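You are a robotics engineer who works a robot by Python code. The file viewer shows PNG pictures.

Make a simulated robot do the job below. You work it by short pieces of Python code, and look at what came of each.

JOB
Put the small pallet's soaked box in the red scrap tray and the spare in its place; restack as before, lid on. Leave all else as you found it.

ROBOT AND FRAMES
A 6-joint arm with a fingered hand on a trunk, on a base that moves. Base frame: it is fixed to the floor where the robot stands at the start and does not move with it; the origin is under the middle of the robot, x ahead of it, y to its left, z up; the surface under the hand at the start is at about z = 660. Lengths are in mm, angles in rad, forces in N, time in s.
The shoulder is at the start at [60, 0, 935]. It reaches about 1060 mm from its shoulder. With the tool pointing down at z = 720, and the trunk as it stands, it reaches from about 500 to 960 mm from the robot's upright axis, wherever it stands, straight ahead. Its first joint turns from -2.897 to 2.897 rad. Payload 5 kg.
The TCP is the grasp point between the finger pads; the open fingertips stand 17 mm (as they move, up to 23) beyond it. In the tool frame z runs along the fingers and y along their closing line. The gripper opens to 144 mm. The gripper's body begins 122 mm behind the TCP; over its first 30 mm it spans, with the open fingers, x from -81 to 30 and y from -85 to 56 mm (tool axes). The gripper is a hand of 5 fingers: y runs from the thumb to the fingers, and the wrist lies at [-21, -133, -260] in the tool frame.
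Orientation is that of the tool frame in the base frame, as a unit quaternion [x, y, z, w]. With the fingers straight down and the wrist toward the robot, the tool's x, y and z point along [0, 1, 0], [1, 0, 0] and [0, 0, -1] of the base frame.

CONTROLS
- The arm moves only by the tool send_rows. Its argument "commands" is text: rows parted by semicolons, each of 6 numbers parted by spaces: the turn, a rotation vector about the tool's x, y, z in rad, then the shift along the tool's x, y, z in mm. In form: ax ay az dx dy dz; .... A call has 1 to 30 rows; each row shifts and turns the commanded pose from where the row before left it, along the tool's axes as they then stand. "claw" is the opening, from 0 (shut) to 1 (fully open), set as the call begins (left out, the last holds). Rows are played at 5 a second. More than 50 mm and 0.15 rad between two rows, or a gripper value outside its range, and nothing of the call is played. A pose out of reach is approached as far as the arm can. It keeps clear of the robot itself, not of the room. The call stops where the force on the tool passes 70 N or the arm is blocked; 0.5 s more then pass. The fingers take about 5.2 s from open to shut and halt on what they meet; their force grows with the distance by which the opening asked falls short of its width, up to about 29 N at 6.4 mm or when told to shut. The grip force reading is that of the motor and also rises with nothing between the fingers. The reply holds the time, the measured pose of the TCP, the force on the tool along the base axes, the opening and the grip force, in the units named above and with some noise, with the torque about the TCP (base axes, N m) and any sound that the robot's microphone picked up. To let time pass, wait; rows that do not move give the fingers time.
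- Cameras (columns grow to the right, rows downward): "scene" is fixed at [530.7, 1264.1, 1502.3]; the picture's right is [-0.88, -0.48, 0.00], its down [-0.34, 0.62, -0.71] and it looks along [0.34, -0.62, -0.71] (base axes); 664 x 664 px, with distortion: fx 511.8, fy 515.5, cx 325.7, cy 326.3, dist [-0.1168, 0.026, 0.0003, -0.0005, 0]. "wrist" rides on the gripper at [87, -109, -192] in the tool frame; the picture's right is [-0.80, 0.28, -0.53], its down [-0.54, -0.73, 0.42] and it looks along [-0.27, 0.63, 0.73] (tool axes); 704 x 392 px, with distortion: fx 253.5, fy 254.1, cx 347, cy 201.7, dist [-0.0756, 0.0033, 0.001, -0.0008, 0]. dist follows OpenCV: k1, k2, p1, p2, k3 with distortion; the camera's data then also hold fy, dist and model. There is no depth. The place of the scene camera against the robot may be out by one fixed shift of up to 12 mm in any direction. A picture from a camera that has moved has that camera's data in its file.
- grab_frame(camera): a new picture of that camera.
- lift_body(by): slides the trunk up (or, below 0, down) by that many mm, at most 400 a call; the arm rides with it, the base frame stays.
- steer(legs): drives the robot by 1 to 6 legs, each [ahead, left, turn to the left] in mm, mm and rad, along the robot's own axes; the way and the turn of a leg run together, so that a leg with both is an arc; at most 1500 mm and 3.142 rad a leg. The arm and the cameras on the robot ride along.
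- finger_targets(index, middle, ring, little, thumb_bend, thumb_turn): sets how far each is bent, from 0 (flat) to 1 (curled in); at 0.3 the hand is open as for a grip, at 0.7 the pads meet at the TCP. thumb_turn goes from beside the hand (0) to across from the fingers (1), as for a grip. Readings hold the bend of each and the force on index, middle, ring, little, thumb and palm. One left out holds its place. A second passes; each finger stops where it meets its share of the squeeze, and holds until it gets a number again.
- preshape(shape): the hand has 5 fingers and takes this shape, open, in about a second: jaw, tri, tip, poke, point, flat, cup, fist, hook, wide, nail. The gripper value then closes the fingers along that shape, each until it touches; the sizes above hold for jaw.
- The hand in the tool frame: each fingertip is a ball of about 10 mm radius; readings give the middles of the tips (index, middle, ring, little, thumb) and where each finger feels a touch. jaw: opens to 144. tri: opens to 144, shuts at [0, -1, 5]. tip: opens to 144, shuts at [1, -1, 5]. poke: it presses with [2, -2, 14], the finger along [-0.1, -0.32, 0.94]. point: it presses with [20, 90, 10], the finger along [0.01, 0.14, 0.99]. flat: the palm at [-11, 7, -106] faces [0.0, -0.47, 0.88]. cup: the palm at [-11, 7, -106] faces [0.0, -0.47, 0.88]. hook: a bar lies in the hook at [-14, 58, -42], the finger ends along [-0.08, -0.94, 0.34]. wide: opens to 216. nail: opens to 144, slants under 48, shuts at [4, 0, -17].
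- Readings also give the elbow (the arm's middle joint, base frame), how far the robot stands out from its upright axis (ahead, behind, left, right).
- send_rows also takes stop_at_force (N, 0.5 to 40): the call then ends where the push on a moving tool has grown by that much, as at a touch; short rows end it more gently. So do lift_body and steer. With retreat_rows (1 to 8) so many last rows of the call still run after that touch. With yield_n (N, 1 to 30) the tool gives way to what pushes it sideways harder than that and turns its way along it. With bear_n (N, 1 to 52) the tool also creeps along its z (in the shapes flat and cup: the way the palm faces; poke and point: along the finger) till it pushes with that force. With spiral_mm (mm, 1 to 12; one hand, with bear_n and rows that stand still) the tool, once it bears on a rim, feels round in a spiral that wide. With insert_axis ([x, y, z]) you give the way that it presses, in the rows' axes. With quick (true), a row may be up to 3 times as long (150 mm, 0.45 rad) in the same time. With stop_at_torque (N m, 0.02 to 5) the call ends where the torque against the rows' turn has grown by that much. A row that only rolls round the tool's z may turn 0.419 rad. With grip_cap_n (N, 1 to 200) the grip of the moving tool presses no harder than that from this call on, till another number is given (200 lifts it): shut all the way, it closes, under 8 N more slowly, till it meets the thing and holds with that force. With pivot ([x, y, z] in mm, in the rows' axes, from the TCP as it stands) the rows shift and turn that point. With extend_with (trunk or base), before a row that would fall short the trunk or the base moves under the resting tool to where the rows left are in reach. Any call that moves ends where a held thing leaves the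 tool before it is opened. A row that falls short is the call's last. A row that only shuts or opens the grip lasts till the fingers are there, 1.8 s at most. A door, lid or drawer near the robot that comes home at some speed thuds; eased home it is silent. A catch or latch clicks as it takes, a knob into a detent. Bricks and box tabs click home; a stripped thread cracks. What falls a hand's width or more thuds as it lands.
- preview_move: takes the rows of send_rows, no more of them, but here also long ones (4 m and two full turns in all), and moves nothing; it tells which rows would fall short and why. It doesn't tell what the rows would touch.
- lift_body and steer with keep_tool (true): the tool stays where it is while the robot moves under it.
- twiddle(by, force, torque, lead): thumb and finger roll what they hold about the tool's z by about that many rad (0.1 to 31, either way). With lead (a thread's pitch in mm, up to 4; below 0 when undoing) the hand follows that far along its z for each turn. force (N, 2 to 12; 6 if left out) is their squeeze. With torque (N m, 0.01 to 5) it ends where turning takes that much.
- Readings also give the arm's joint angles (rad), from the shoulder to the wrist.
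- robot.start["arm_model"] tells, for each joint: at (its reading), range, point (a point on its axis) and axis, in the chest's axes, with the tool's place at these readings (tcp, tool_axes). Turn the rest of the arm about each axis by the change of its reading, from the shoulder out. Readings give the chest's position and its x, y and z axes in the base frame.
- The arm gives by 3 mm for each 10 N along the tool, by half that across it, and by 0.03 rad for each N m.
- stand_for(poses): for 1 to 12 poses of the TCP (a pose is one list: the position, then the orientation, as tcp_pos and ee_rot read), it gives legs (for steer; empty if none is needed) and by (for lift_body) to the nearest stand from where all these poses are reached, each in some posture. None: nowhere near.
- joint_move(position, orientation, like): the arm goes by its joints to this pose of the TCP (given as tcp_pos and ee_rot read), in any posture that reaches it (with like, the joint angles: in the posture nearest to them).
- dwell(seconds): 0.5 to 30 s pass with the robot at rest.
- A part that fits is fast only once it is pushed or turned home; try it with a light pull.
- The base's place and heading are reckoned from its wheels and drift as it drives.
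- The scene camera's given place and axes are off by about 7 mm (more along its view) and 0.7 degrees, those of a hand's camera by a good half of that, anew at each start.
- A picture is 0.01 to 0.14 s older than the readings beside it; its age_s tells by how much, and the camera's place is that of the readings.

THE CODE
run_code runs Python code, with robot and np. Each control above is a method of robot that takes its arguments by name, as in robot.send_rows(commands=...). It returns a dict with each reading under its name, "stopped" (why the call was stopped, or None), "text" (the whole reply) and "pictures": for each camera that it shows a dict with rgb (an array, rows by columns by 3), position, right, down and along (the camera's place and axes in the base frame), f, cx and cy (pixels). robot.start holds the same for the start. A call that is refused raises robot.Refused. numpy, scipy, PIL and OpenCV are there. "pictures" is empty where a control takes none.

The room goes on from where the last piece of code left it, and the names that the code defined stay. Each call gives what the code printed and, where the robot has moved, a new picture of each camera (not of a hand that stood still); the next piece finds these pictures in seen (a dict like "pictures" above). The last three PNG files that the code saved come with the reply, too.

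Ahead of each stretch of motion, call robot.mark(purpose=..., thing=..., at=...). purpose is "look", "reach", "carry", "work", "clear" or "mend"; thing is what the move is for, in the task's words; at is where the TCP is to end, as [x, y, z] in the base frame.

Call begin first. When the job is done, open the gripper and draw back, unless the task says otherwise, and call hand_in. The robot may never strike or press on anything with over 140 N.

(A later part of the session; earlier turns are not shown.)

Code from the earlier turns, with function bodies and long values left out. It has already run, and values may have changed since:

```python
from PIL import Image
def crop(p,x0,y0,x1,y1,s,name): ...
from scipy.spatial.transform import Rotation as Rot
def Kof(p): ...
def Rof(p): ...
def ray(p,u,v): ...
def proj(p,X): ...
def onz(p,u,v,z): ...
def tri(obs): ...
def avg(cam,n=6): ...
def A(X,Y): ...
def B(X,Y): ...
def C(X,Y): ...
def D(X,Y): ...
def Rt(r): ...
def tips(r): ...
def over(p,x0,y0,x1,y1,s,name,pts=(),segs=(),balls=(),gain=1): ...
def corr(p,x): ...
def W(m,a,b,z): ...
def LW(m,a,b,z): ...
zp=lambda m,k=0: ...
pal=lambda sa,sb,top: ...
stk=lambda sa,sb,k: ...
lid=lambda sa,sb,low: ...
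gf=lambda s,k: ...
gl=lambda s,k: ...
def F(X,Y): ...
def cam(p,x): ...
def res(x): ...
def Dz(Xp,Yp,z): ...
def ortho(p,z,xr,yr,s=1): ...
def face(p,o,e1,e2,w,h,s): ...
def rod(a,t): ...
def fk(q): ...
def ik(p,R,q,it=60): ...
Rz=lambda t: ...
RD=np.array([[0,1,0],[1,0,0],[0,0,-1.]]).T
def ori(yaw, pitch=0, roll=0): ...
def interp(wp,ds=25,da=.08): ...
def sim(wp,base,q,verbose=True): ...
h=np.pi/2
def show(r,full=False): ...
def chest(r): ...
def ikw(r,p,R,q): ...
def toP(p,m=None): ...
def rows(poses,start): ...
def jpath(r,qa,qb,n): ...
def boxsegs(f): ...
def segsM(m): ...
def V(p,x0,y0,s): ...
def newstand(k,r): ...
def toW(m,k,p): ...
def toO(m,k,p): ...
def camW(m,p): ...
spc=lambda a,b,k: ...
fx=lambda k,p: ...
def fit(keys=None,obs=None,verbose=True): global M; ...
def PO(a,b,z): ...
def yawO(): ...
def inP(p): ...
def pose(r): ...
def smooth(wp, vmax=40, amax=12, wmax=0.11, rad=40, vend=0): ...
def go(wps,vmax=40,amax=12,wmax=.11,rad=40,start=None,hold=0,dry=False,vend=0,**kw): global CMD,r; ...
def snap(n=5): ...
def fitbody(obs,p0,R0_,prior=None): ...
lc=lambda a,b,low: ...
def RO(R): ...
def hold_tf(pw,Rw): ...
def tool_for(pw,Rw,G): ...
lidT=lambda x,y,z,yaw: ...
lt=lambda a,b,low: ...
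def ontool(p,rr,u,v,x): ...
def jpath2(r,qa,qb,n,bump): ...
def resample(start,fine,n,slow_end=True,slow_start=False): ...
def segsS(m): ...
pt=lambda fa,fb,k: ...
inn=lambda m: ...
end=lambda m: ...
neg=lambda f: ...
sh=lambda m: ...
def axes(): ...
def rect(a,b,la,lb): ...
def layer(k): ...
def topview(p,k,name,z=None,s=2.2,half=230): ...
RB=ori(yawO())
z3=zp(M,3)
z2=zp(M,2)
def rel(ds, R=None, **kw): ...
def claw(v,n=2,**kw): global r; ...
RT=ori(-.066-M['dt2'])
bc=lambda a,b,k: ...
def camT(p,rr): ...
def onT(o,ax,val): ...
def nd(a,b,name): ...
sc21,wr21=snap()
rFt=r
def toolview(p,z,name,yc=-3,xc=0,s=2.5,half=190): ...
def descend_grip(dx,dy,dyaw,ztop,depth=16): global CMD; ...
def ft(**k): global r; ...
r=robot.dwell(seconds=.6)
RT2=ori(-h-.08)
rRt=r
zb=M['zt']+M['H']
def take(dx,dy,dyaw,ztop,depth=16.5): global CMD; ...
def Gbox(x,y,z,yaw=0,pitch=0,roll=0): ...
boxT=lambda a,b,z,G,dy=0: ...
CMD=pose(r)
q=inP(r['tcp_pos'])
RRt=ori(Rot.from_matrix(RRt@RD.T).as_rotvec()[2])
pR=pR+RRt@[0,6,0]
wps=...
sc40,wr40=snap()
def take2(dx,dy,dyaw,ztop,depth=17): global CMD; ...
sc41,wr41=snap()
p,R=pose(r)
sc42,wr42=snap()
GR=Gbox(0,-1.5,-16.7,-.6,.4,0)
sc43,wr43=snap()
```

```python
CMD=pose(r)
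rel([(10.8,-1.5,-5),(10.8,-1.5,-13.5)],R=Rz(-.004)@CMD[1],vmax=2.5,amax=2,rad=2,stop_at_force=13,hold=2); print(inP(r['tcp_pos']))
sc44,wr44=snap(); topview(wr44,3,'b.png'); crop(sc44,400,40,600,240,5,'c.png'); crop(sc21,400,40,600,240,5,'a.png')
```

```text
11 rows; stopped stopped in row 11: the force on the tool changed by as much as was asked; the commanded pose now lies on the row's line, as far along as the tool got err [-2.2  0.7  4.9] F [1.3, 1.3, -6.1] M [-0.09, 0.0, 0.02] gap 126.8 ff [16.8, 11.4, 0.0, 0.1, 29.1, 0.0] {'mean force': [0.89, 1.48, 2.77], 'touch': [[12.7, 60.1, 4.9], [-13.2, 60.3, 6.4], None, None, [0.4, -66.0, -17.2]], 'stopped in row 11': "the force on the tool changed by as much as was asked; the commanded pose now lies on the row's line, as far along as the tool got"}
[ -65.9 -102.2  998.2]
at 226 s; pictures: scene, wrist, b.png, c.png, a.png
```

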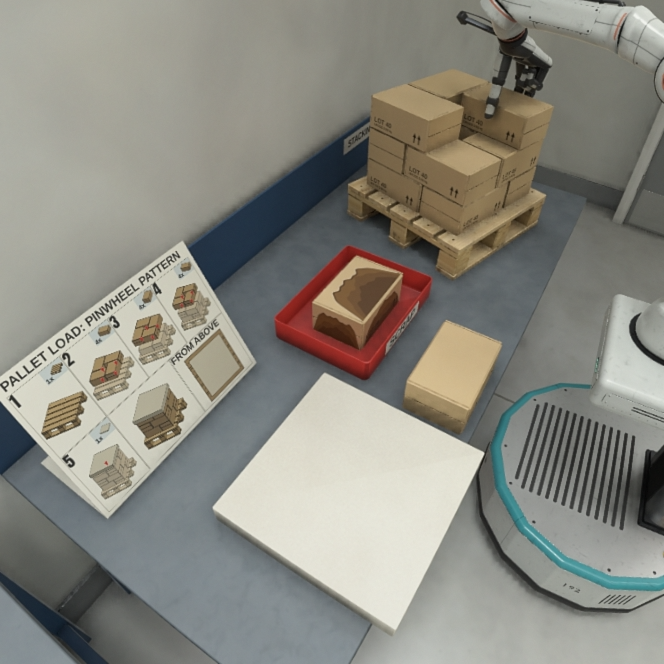

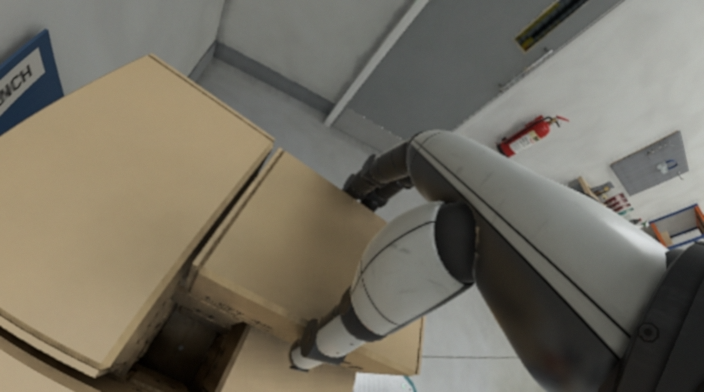

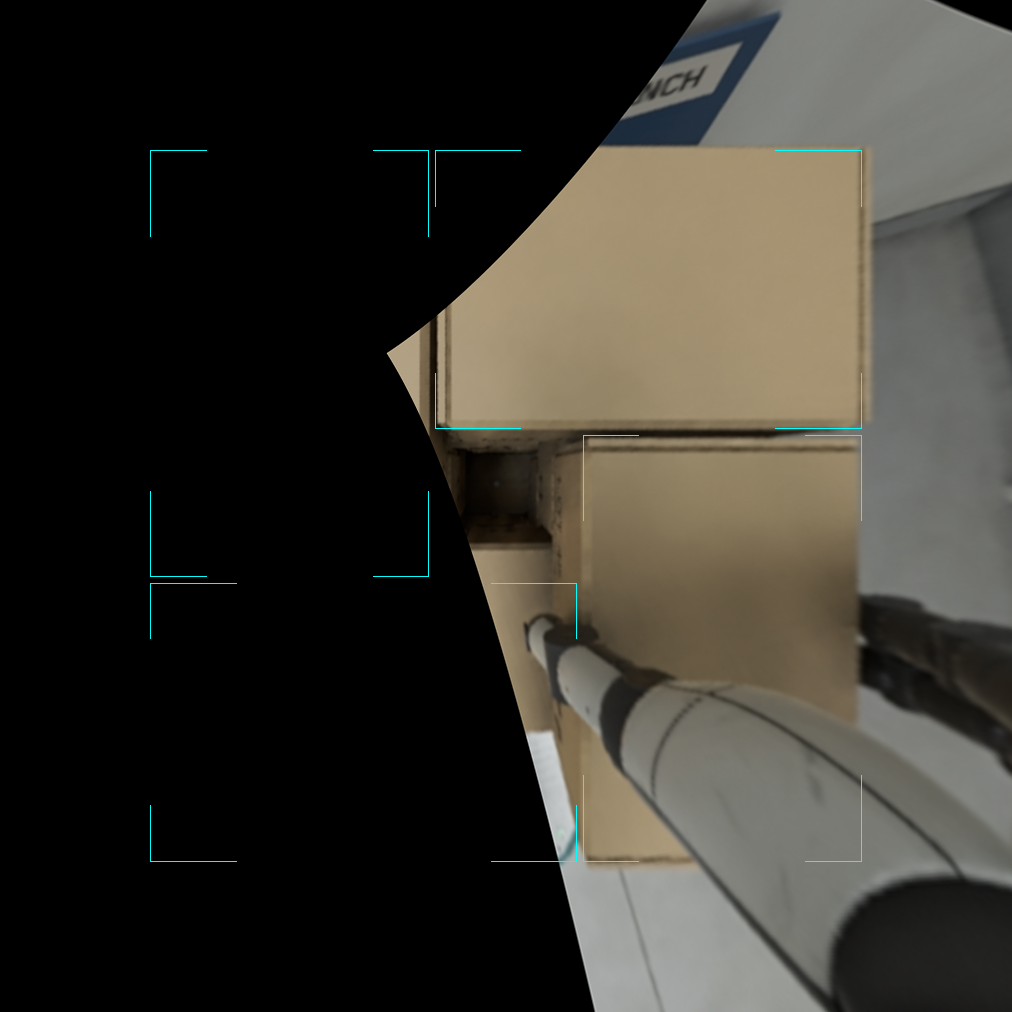

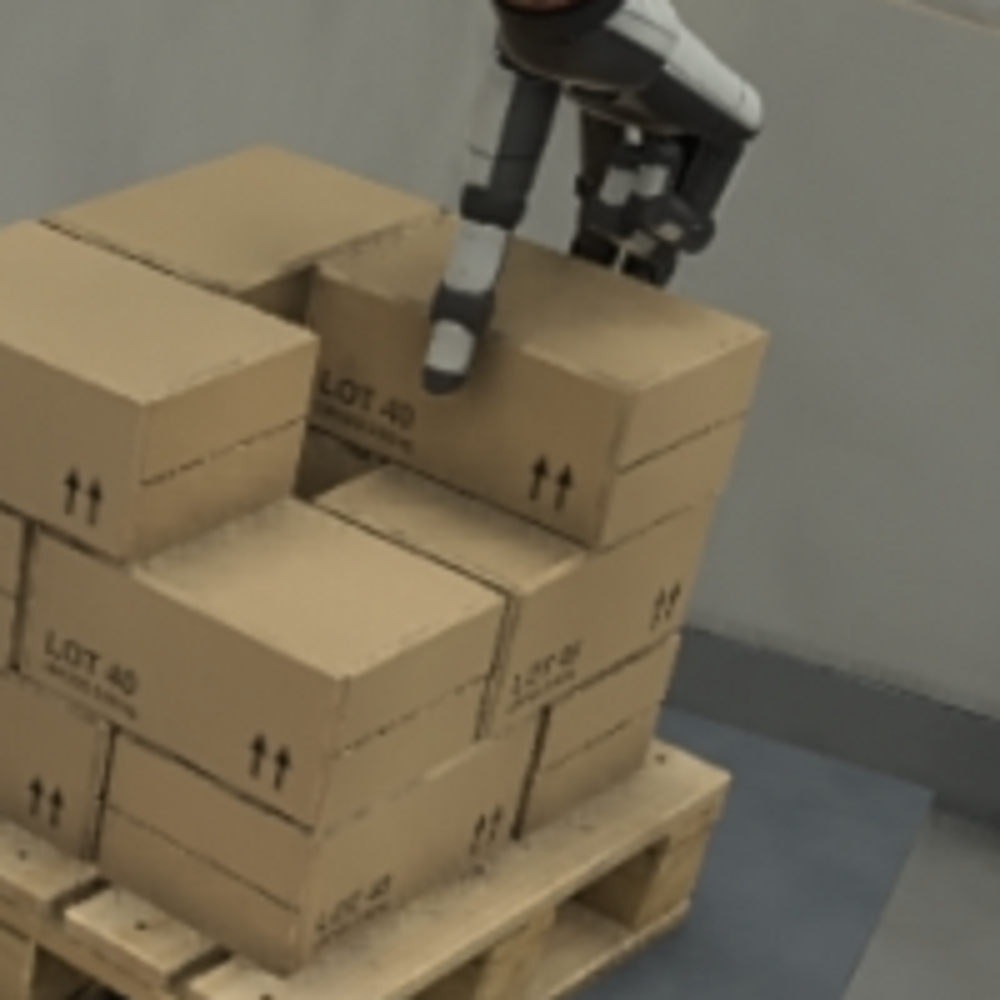

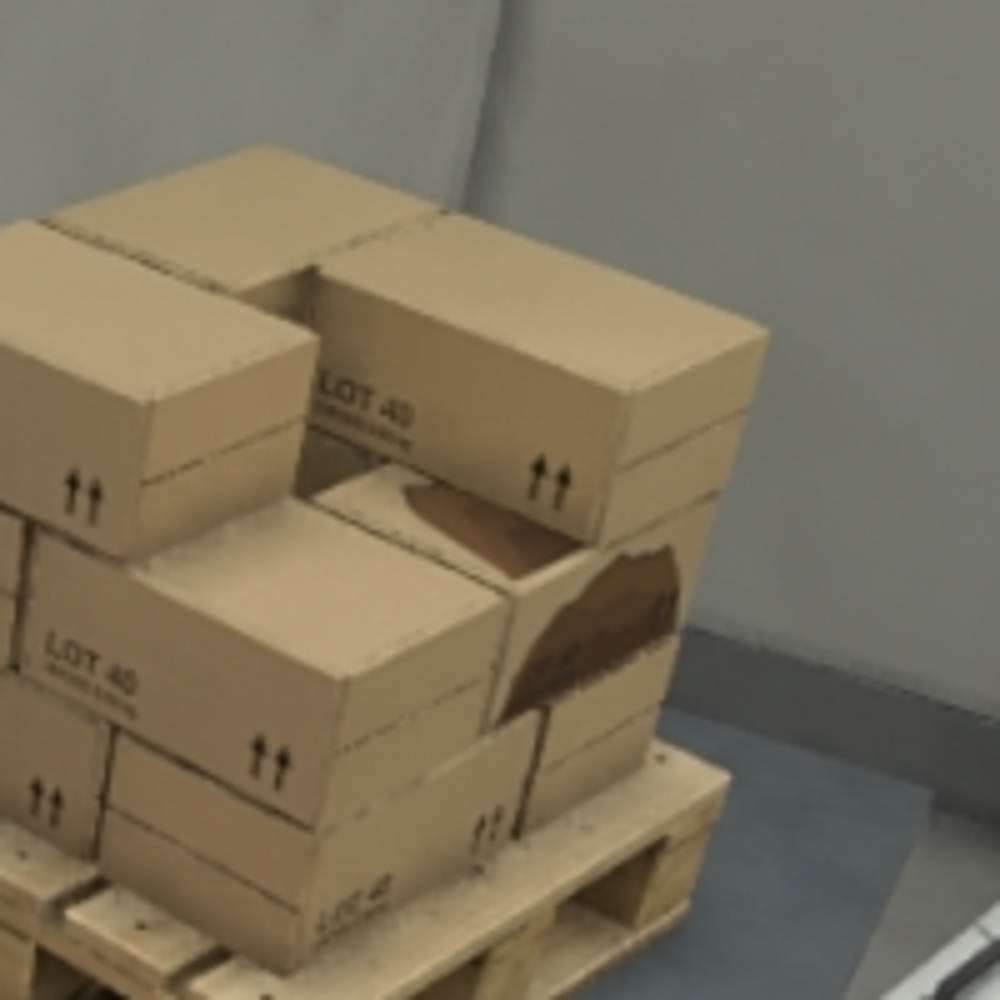

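```python
CMD=pose(r)
rel([(.3,-1.2,0),(.3,-1.2,-2)],vmax=2,amax=2,rad=0)
robot.mark(purpose='clear',thing='top right box',at=PO(-65,-105,1070).tolist())
ft(thumb_bend=.18,middle=.33)
q=inP(r['tcp_pos']); R=ori(Rot.from_matrix(Rt(r)@RD.T).as_rotvec()[2])
pF,RFt=pose(rFt); RFt=ori(Rot.from_matrix(RFt@RD.T).as_rotvec()[2]); pF=pF+RFt@[0,2.5,0]
robot.mark(purpose='reach',thing='top front box',at=pF.tolist())
wps=[(PO(q[0],q[1]-2.5,q[2]+2),R),(PO(q[0],q[1]-2.5,1062),R),(PO(-140,30,1066),ori(yawO()-1.2)),([640,470,950],ori(-.35)),(np.r_[pF[:2],815],RFt),(np.r_[pF[:2],zb+26],RFt)]
go(wps,vmax=44,amax=7,wmax=.13,rad=20)
if r['stopped'] and 'held thing' in r['stopped']: go(wps[1:],vmax=44,amax=8,wmax=.13,rad=20)
sc45,wr45=snap(); print(r['fingertips'],r['bend'],r['tcp_pos'],Rot.from_matrix(Rt(r)@RFt.T).as_rotvec().round(4).tolist())
toolview(wr45,r['tcp_pos'][2]-zb,'b.png',yc=-1); crop(sc45,400,40,600,240,5,'c.png')
```

```text
3 rows; stopped None err [ 1.3 -0.3  2.7] F [1.2, 0.9, -1.4] M [-0.03, -0.02, -0.01] gap 126.8 ff [16.9, 11.5, 0.0, 0.0, 29.6, 0.1] {'touch': [[12.8, 59.7, 5.0], [-12.3, 59.6, 6.1], None, None, [0.3, -65.8, -16.8]]}
ft {'thumb_bend': 0.18, 'middle': 0.33} bend [0.37, 0.33, 1.0, 1.0, 0.13, 0.98] tips [[13.5, 69.3, 6.2], [-12.7, 76.0, 6.1], [-4.7, -98.0, -3.8]] ff [1.8, 0.1, 0.1, 0.0, 0.1, 0.1] grip 0.8 F [-0.3, -1.4, 0.5] touch [[14.0, 61.4, -18.6], None, None, None, None] fingers [ -63.5 -104.6  995.9]
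26 rows; stopped None err [-0.3  1.3 -0. ] F [0.2, -0.2, 0.9] M [-0.03, 0.02, -0.02] gap 149.6 ff [0.0, 0.0, 0.0, 0.0, 0.1, 0.1] {}
[[12.9, 67.2, 6.7], [-16.3, 76.6, 6.5], [-35.8, -7.7, -92.8], [-50.5, -7.4, -100.2], [-4.5, -95.2, -1.7]] [0.38, 0.33, 1.0, 1.0, 0.15, 0.98] [629.5, 567.5, 771.0] [-0.0029, -0.0027, -0.0]
at 234 s; pictures: scene, wrist, b.png, c.png
```

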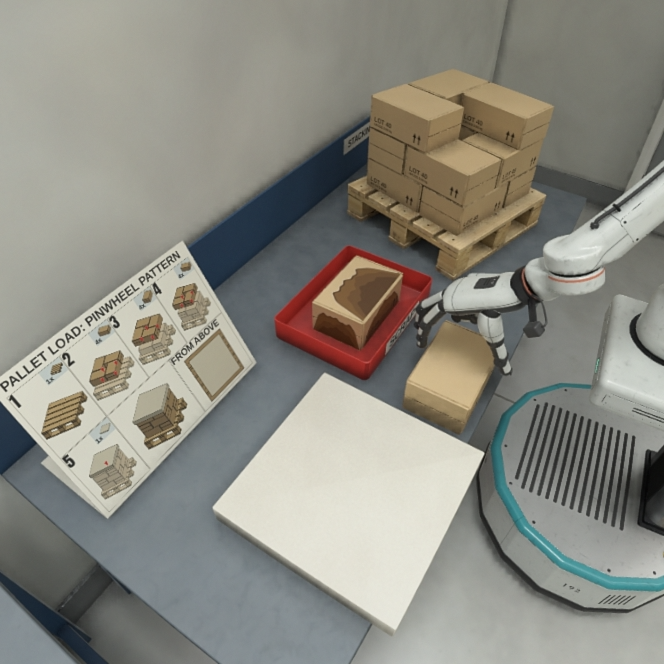

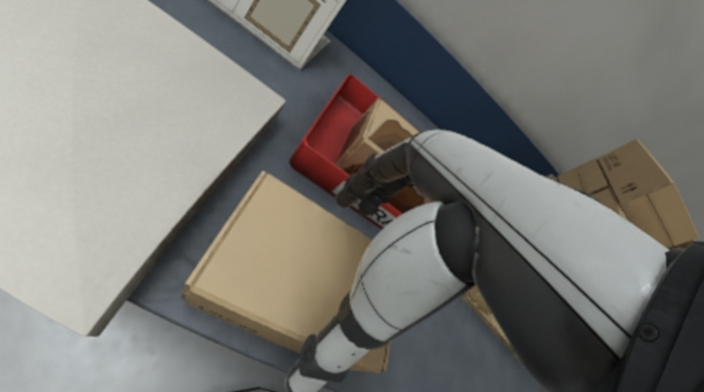

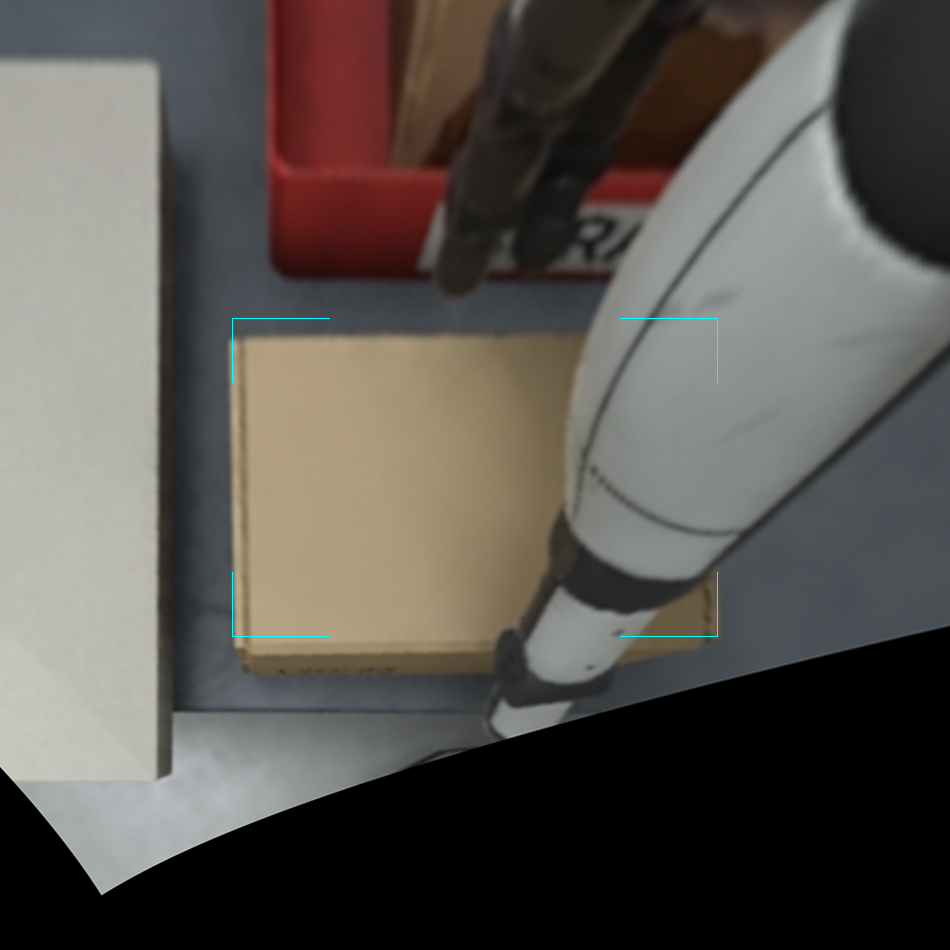

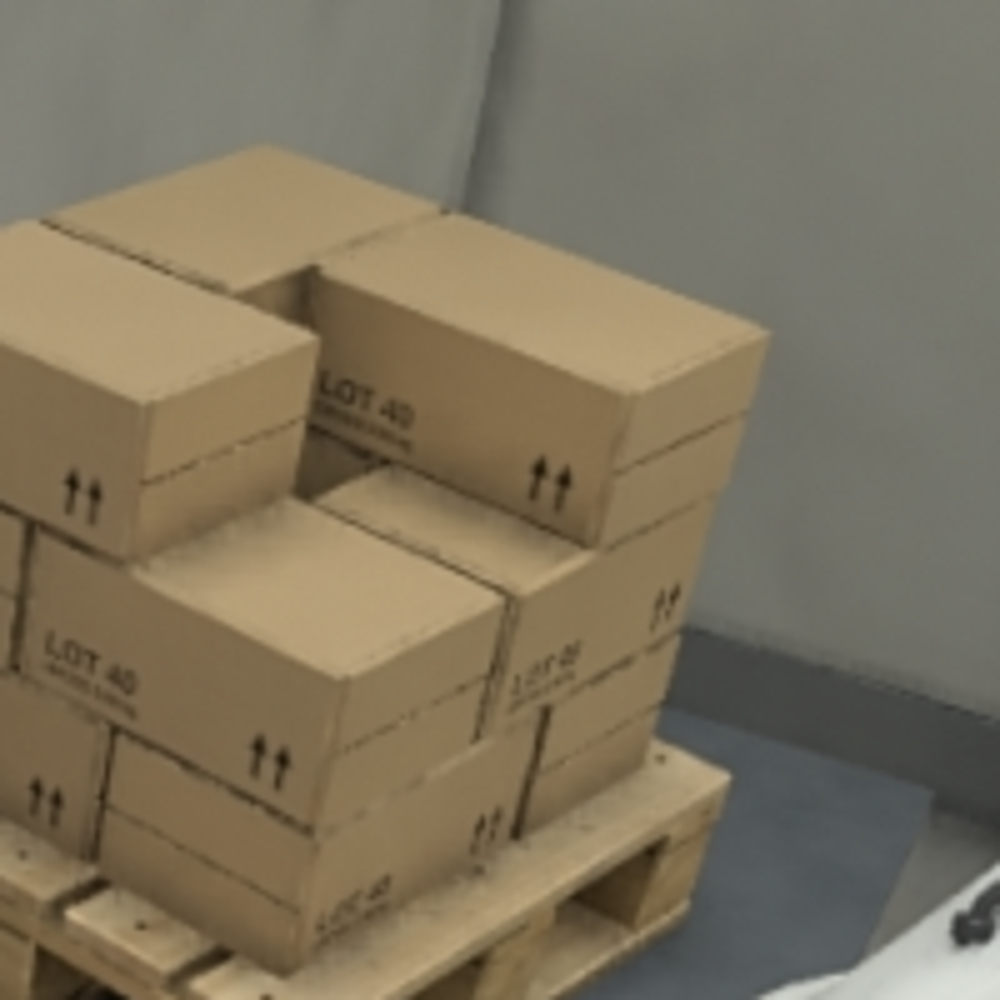

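```python
take2(.7,0,.015,zb)
sc46,wr46=snap()
robot.mark(purpose='carry',thing='top front box',at=PO(-135,65,z3-17).tolist())
p,R=pose(r)
go([(p+[0,0,25],R)],vmax=2.5,amax=1,rad=3,hold=2); print(r['tcp_pos'])
sc47,wr47=snap(); toolview(wr46,-17,'b.png',yc=-1); toolview(wr47,-17,'a.png',yc=-1)
```

```text
12 rows; stopped None err [0.1 0.  0.7] F [0.7, -0.4, 1.1] M [-0.02, 0.01, -0.03] gap 151.5 ff [1.1, 0.1, 0.0, 0.1, 0.0, 0.0] {'touch': [[13.3, 59.5, 5.6], None, None, None, None]}
[[12.1, 69.1, 5.3], [-16.3, 76.6, 6.5], [-35.8, -7.7, -92.8], [-50.5, -7.4, -100.2], [-4.5, -95.2, -1.7]] [0.37, 0.33, 1.0, 1.0, 0.15, 0.98] [629.7, 568.2, 728.7]
6 rows; stopped None err [0.2 0.4 2.1] F [-2.2, -0.2, -0.2] M [0.01, -0.13, 0.0] gap 126.0 ff [16.4, 12.9, 0.0, 0.1, 31.0, 0.0] {'mean force': [-0.87, -0.35, 0.3], 'touch': [[13.3, 63.8, 5.2], [-12.8, 63.2, 5.5], None, None, [0.5, -62.8, -16.0]]}
[[12.9, 70.0, 4.7], [-13.3, 70.7, 6.2], [-35.6, -8.3, -90.0], [-51.3, -8.5, -98.0], [-1.1, -74.8, 5.4]] [0.37, 0.36, 1.0, 1.0, 0.33, 0.98] 29.5 [626.3, 568.8, 730.1]
15 rows; stopped None err [-0.1 -0.3 -0.6] F [0.3, -0.4, -9.7] M [-0.01, 0.0, -0.01] gap 126.5 ff [17.1, 13.4, 0.1, 0.0, 30.1, 0.0] {'mean force': [-0.22, 0.06, -10.41], 'touch': [[11.9, 61.5, 4.0], [-11.6, 62.9, 6.0], None, None, [0.5, -63.6, -16.0]]}
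[626.2, 568.5, 754.5]
at 241 s; pictures: scene, wrist, b.png, a.png
```

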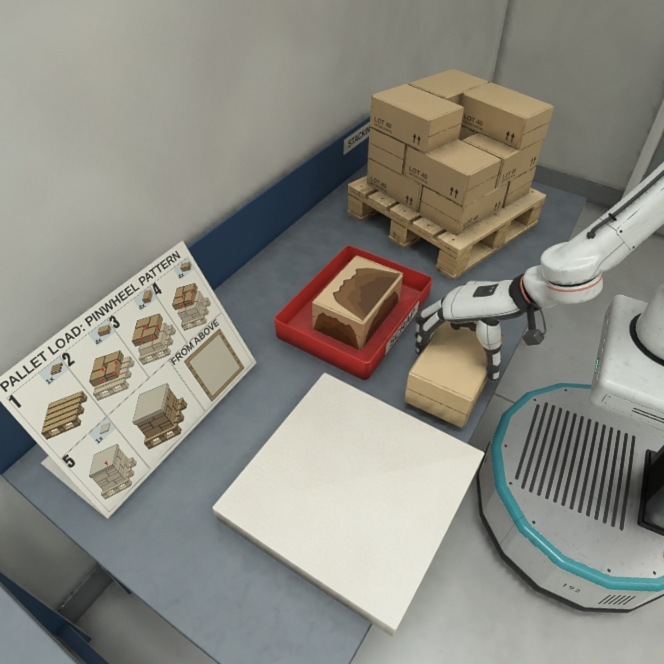

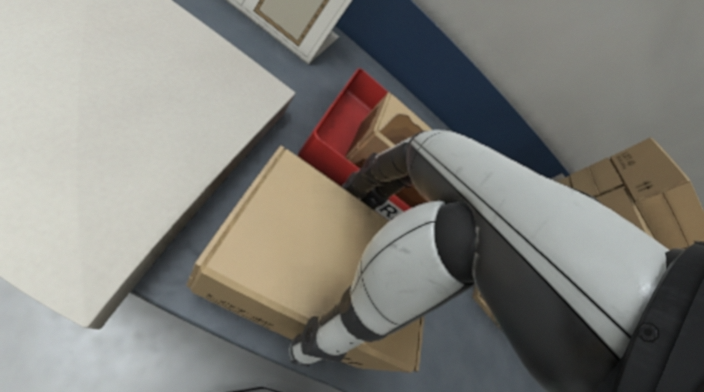

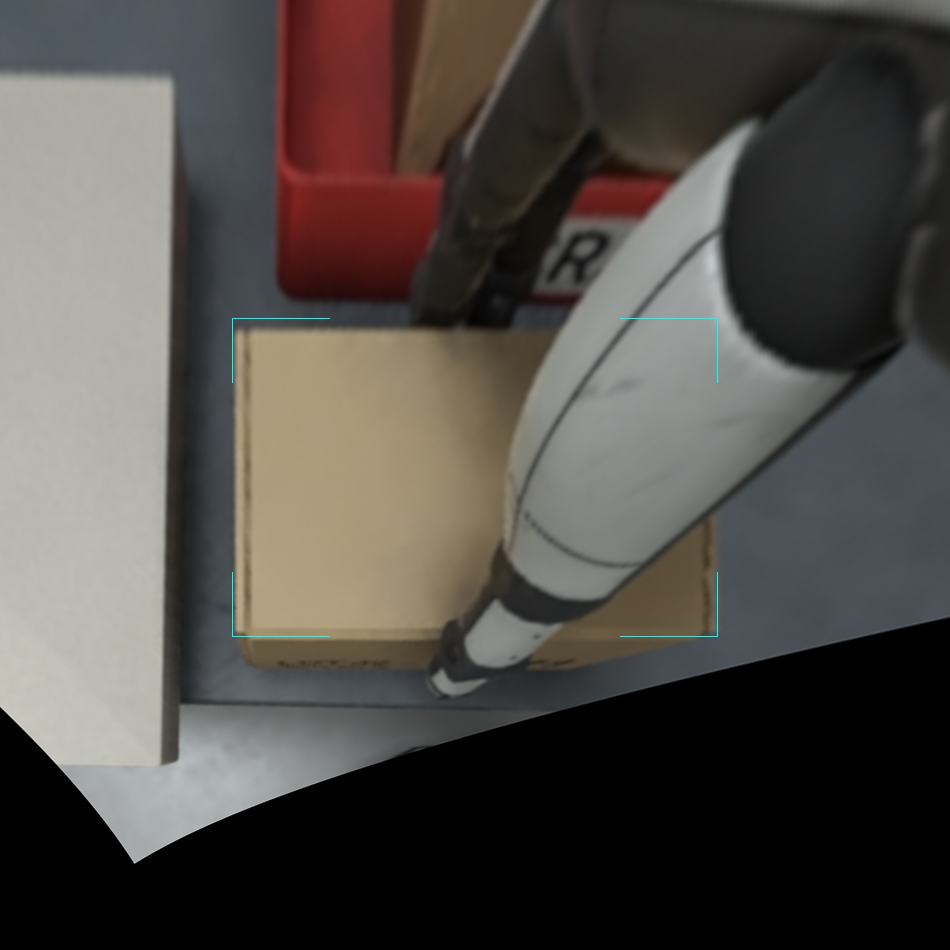

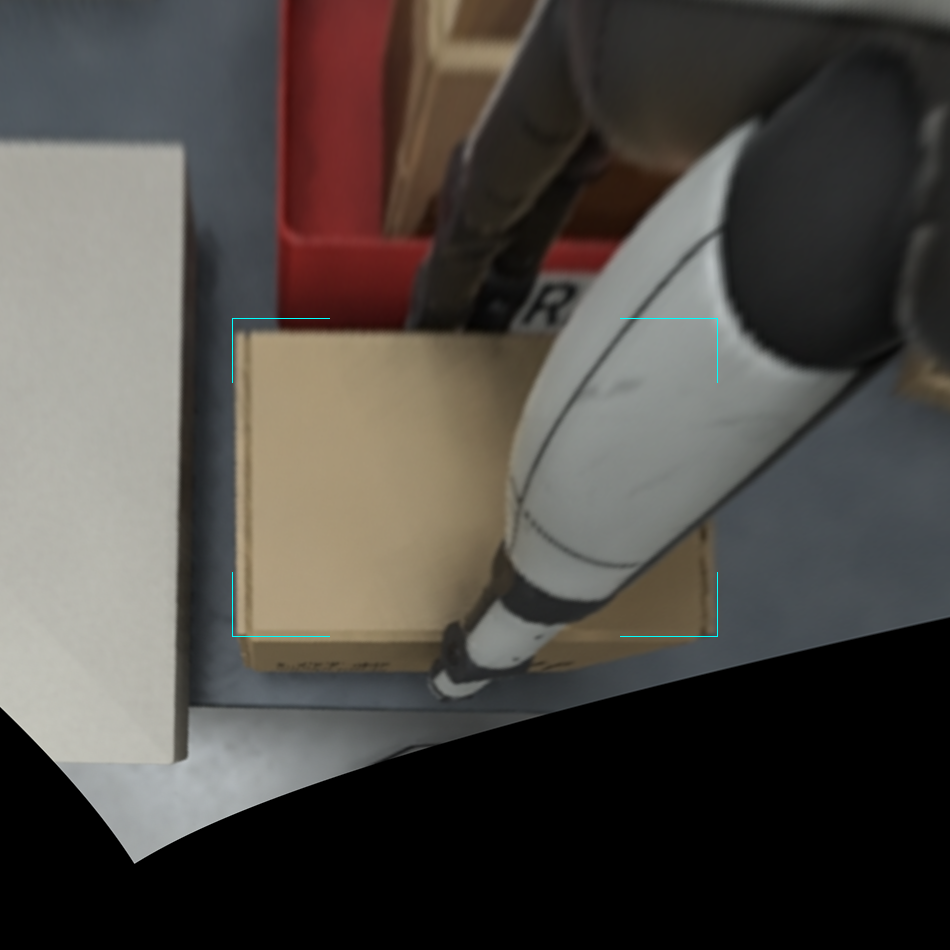

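```python
GF=Gbox(0,-.8,-15.7,0,.3,0)
go([([627,566,850],RT),([632,470,960],RT),boxT(-190,220,z3+28,GF),boxT(-145,120,z3+22,GF),boxT(-140,78,z3+10,GF)],vmax=38,amax=6,rad=45)
sc48,wr48=snap(); toolview(wr48,-17,'a.png',yc=-1); topview(wr48,3,'b.png'); topview(wr48,3,'c.png',z=r['tcp_pos'][2]+15.7); print(inP(r['tcp_pos']))
```

```text
23 rows; stopped None err [ 1.   0.3 -1.8] F [0.6, 0.1, -9.0] M [0.03, -0.04, -0.01] gap 125.6 ff [16.7, 11.5, 0.0, 0.1, 27.5, 0.0] {'touch': [[12.2, 61.5, 4.8], [-12.9, 60.6, 5.3], None, None, [0.2, -65.6, -15.5]]}
[-138.3   78.6 1006.4]
at 247 s; pictures: scene, wrist, a.png, b.png, c.png
```

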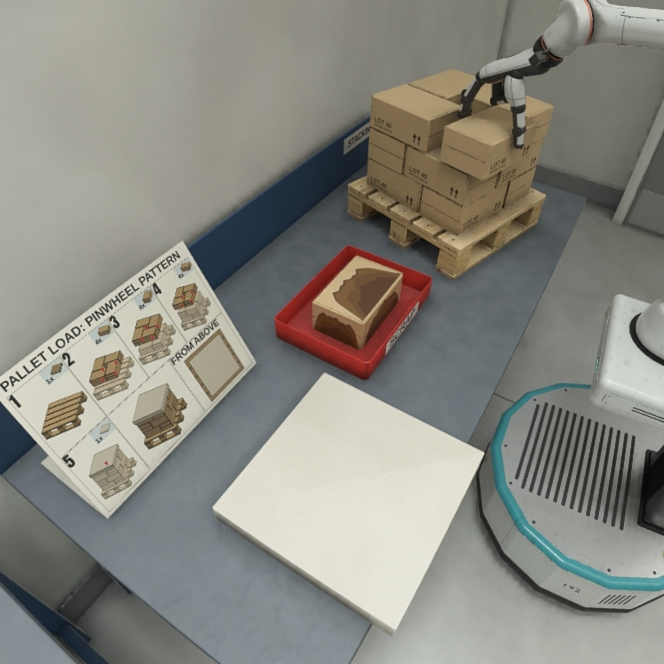

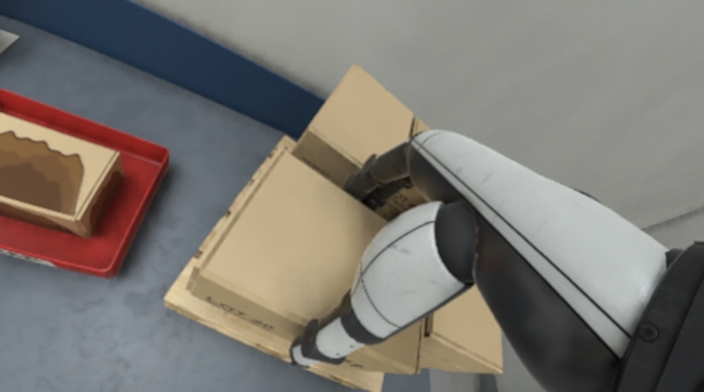

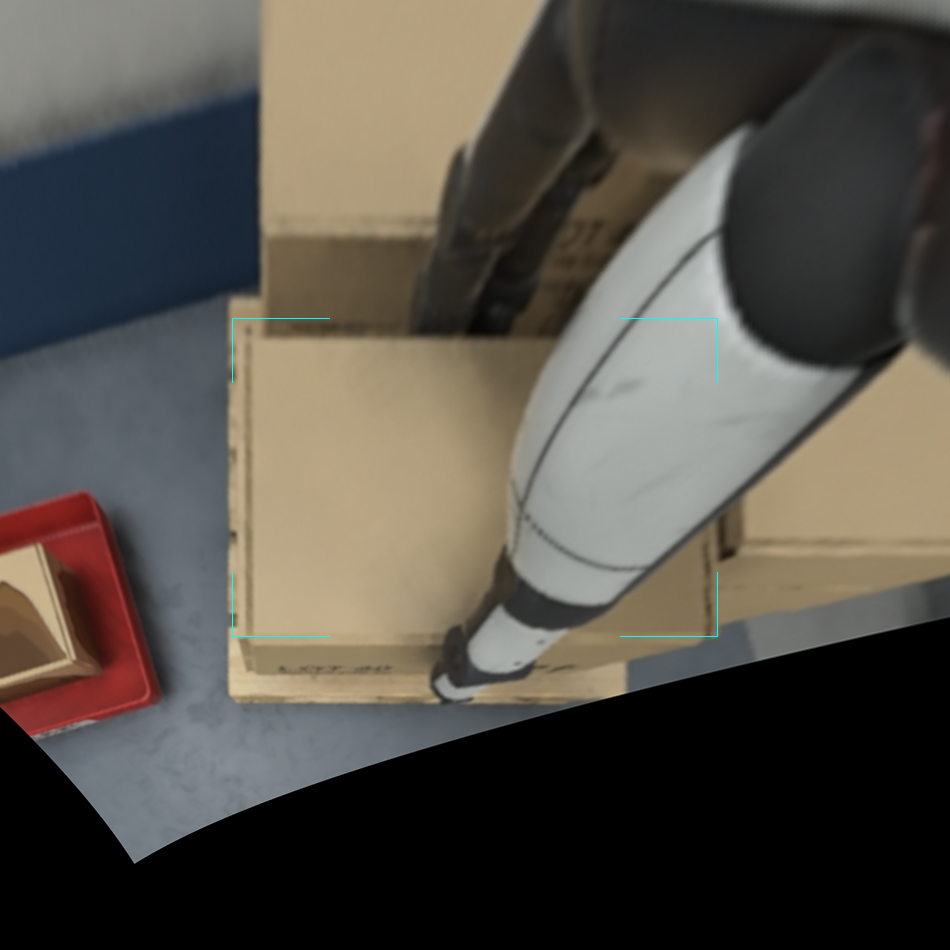

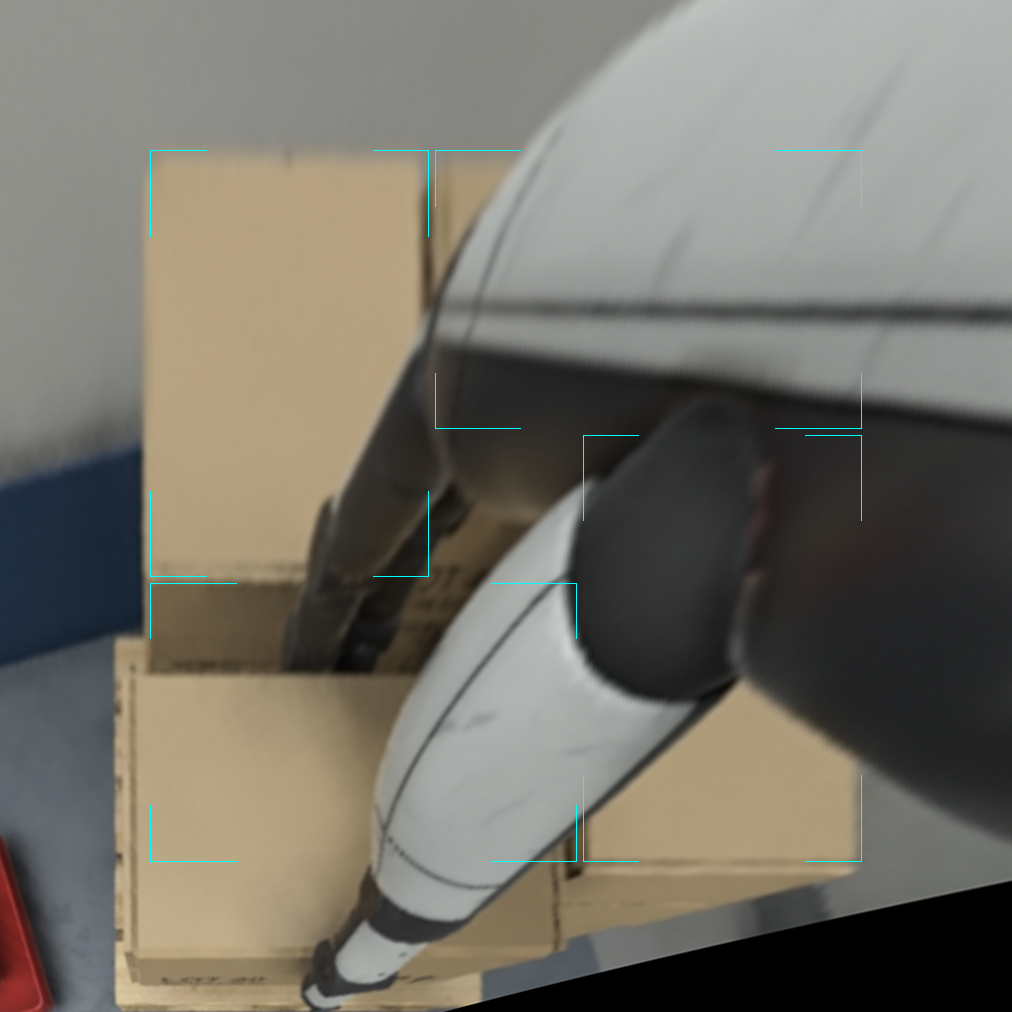

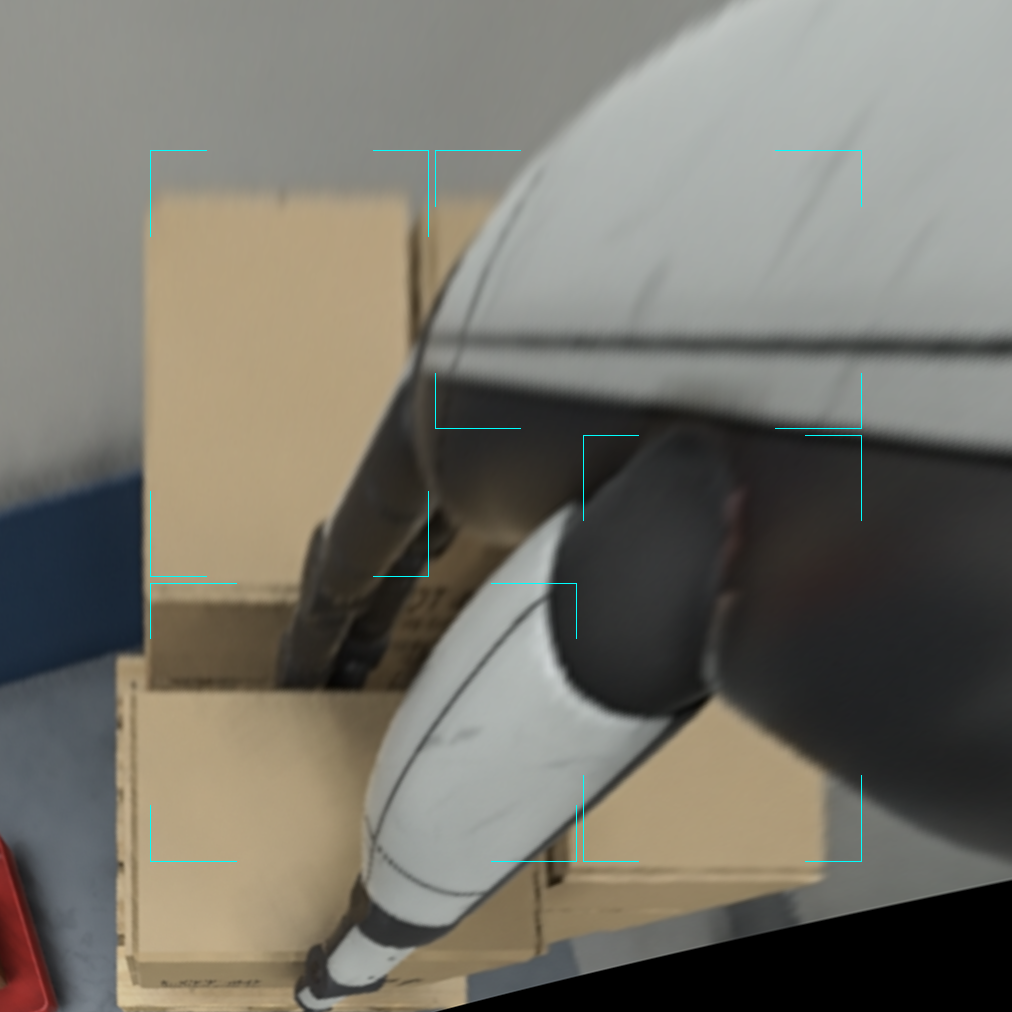

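```python
import inspect
print(inP(pose(r)[0]))
show(r,True)
```

```text
[-138.3   78.6 1006.4]
time_s: 246.7
tcp_pos: [738.3, 103.0, 1006.4]
ee_rot: [0.826, 0.564, 0.002, 0.001]
force: [0.6, 0.1, -9.0]
moment: [0.03, -0.04, -0.01]
finger_gap: 125.6
grip_force: 29.4
shape: tri
bend: [0.38, 0.37, 1.0, 1.0, 0.34, 0.98]
finger forces: [16.7, 11.5, 0.0, 0.1, 27.5, 0.0]
fingertips: [[12.6, 67.8, 6.4], [-12.3, 67.9, 7.4], [-36.2, -6.5, -93.4], [-52.5, -7.5, -99.9], [-1.0, -77.9, 3.9]]
touch: [[12.2, 61.5, 4.8], [-12.9, 60.6, 5.3], -, -, [0.2, -65.6, -15.5]]
joint angles: [0.449, -0.106, 0.0, 1.833, -0.166, 0.899, -0.349]
elbow: [235.5, 311.0, 1291.5]
joints allow a turn about the tool's z of: [2.269, -1.92]
trunk travel left (down, up): [-345.0, 245.0]
robot x, y, heading: [175.5, 312.7, -0.004]
stands out: [662.0, 319.0, 319.0, 319.0]
chest position: [173.8, 310.1, 935.5]
chest axes: [[1.0, -0.0034, -0.001], [0.0034, 1.0, 0.0002], [0.001, -0.0002, 1.0]]
at 247 s; pictures: none, as the robot has not moved
```

```python
sc,wr=snap()
topview(wr,3,'a.png',z=z3+8)
Image.fromarray(wr['rgb']).resize((1408,784)).save('b.png')
Image.fromarray(sc['rgb']).resize((1328,1328)).save('c.png')
print(layer(3)); print(CMD[0],pose(r)[0])
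```

```text
[[(np.float64(-161.42976147248226), np.float64(-32.24163027010286)), (np.float64(-161.42976147248226), np.float64(161.42976147248226)), (np.float64(-35.131886693513536), np.float64(161.42976147248226)), (np.float64(-35.131886693513536), np.float64(-32.24163027010286))], [(np.float64(-161.42976147248226), np.float64(-161.42976147248226)), (np.float64(-161.42976147248226), np.float64(-35.131886693513536)), (np.float64(32.24163027010286), np.float64(-35.131886693513536)), (np.float64(32.24163027010286), np.float64(-161.42976147248226))], [(np.float64(35.131886693513536), np.float64(-161.42976147248226)), (np.float64(35.131886693513536), np.float64(32.24163027010286)), (np.float64(161.42976147248226), np.float64(32.24163027010286)), (np.float64(161.42976147248226), np.float64(-161.42976147248226))], [(np.float64(-32.24163027010286), np.float64(35.131886693513536)), (np.float64(-32.24163027010286), np.float64(161.42976147248226)), (np.float64(161.42976147248226), np.float64(161.42976147248226)), (np.float64(161.42976147248226), np.float64(35.131886693513536))]]
[ 737.3  102.7 1008.2] [ 738.3  103.  1006.4]
at 247 s; pictures: a.png, b.png, c.png
```

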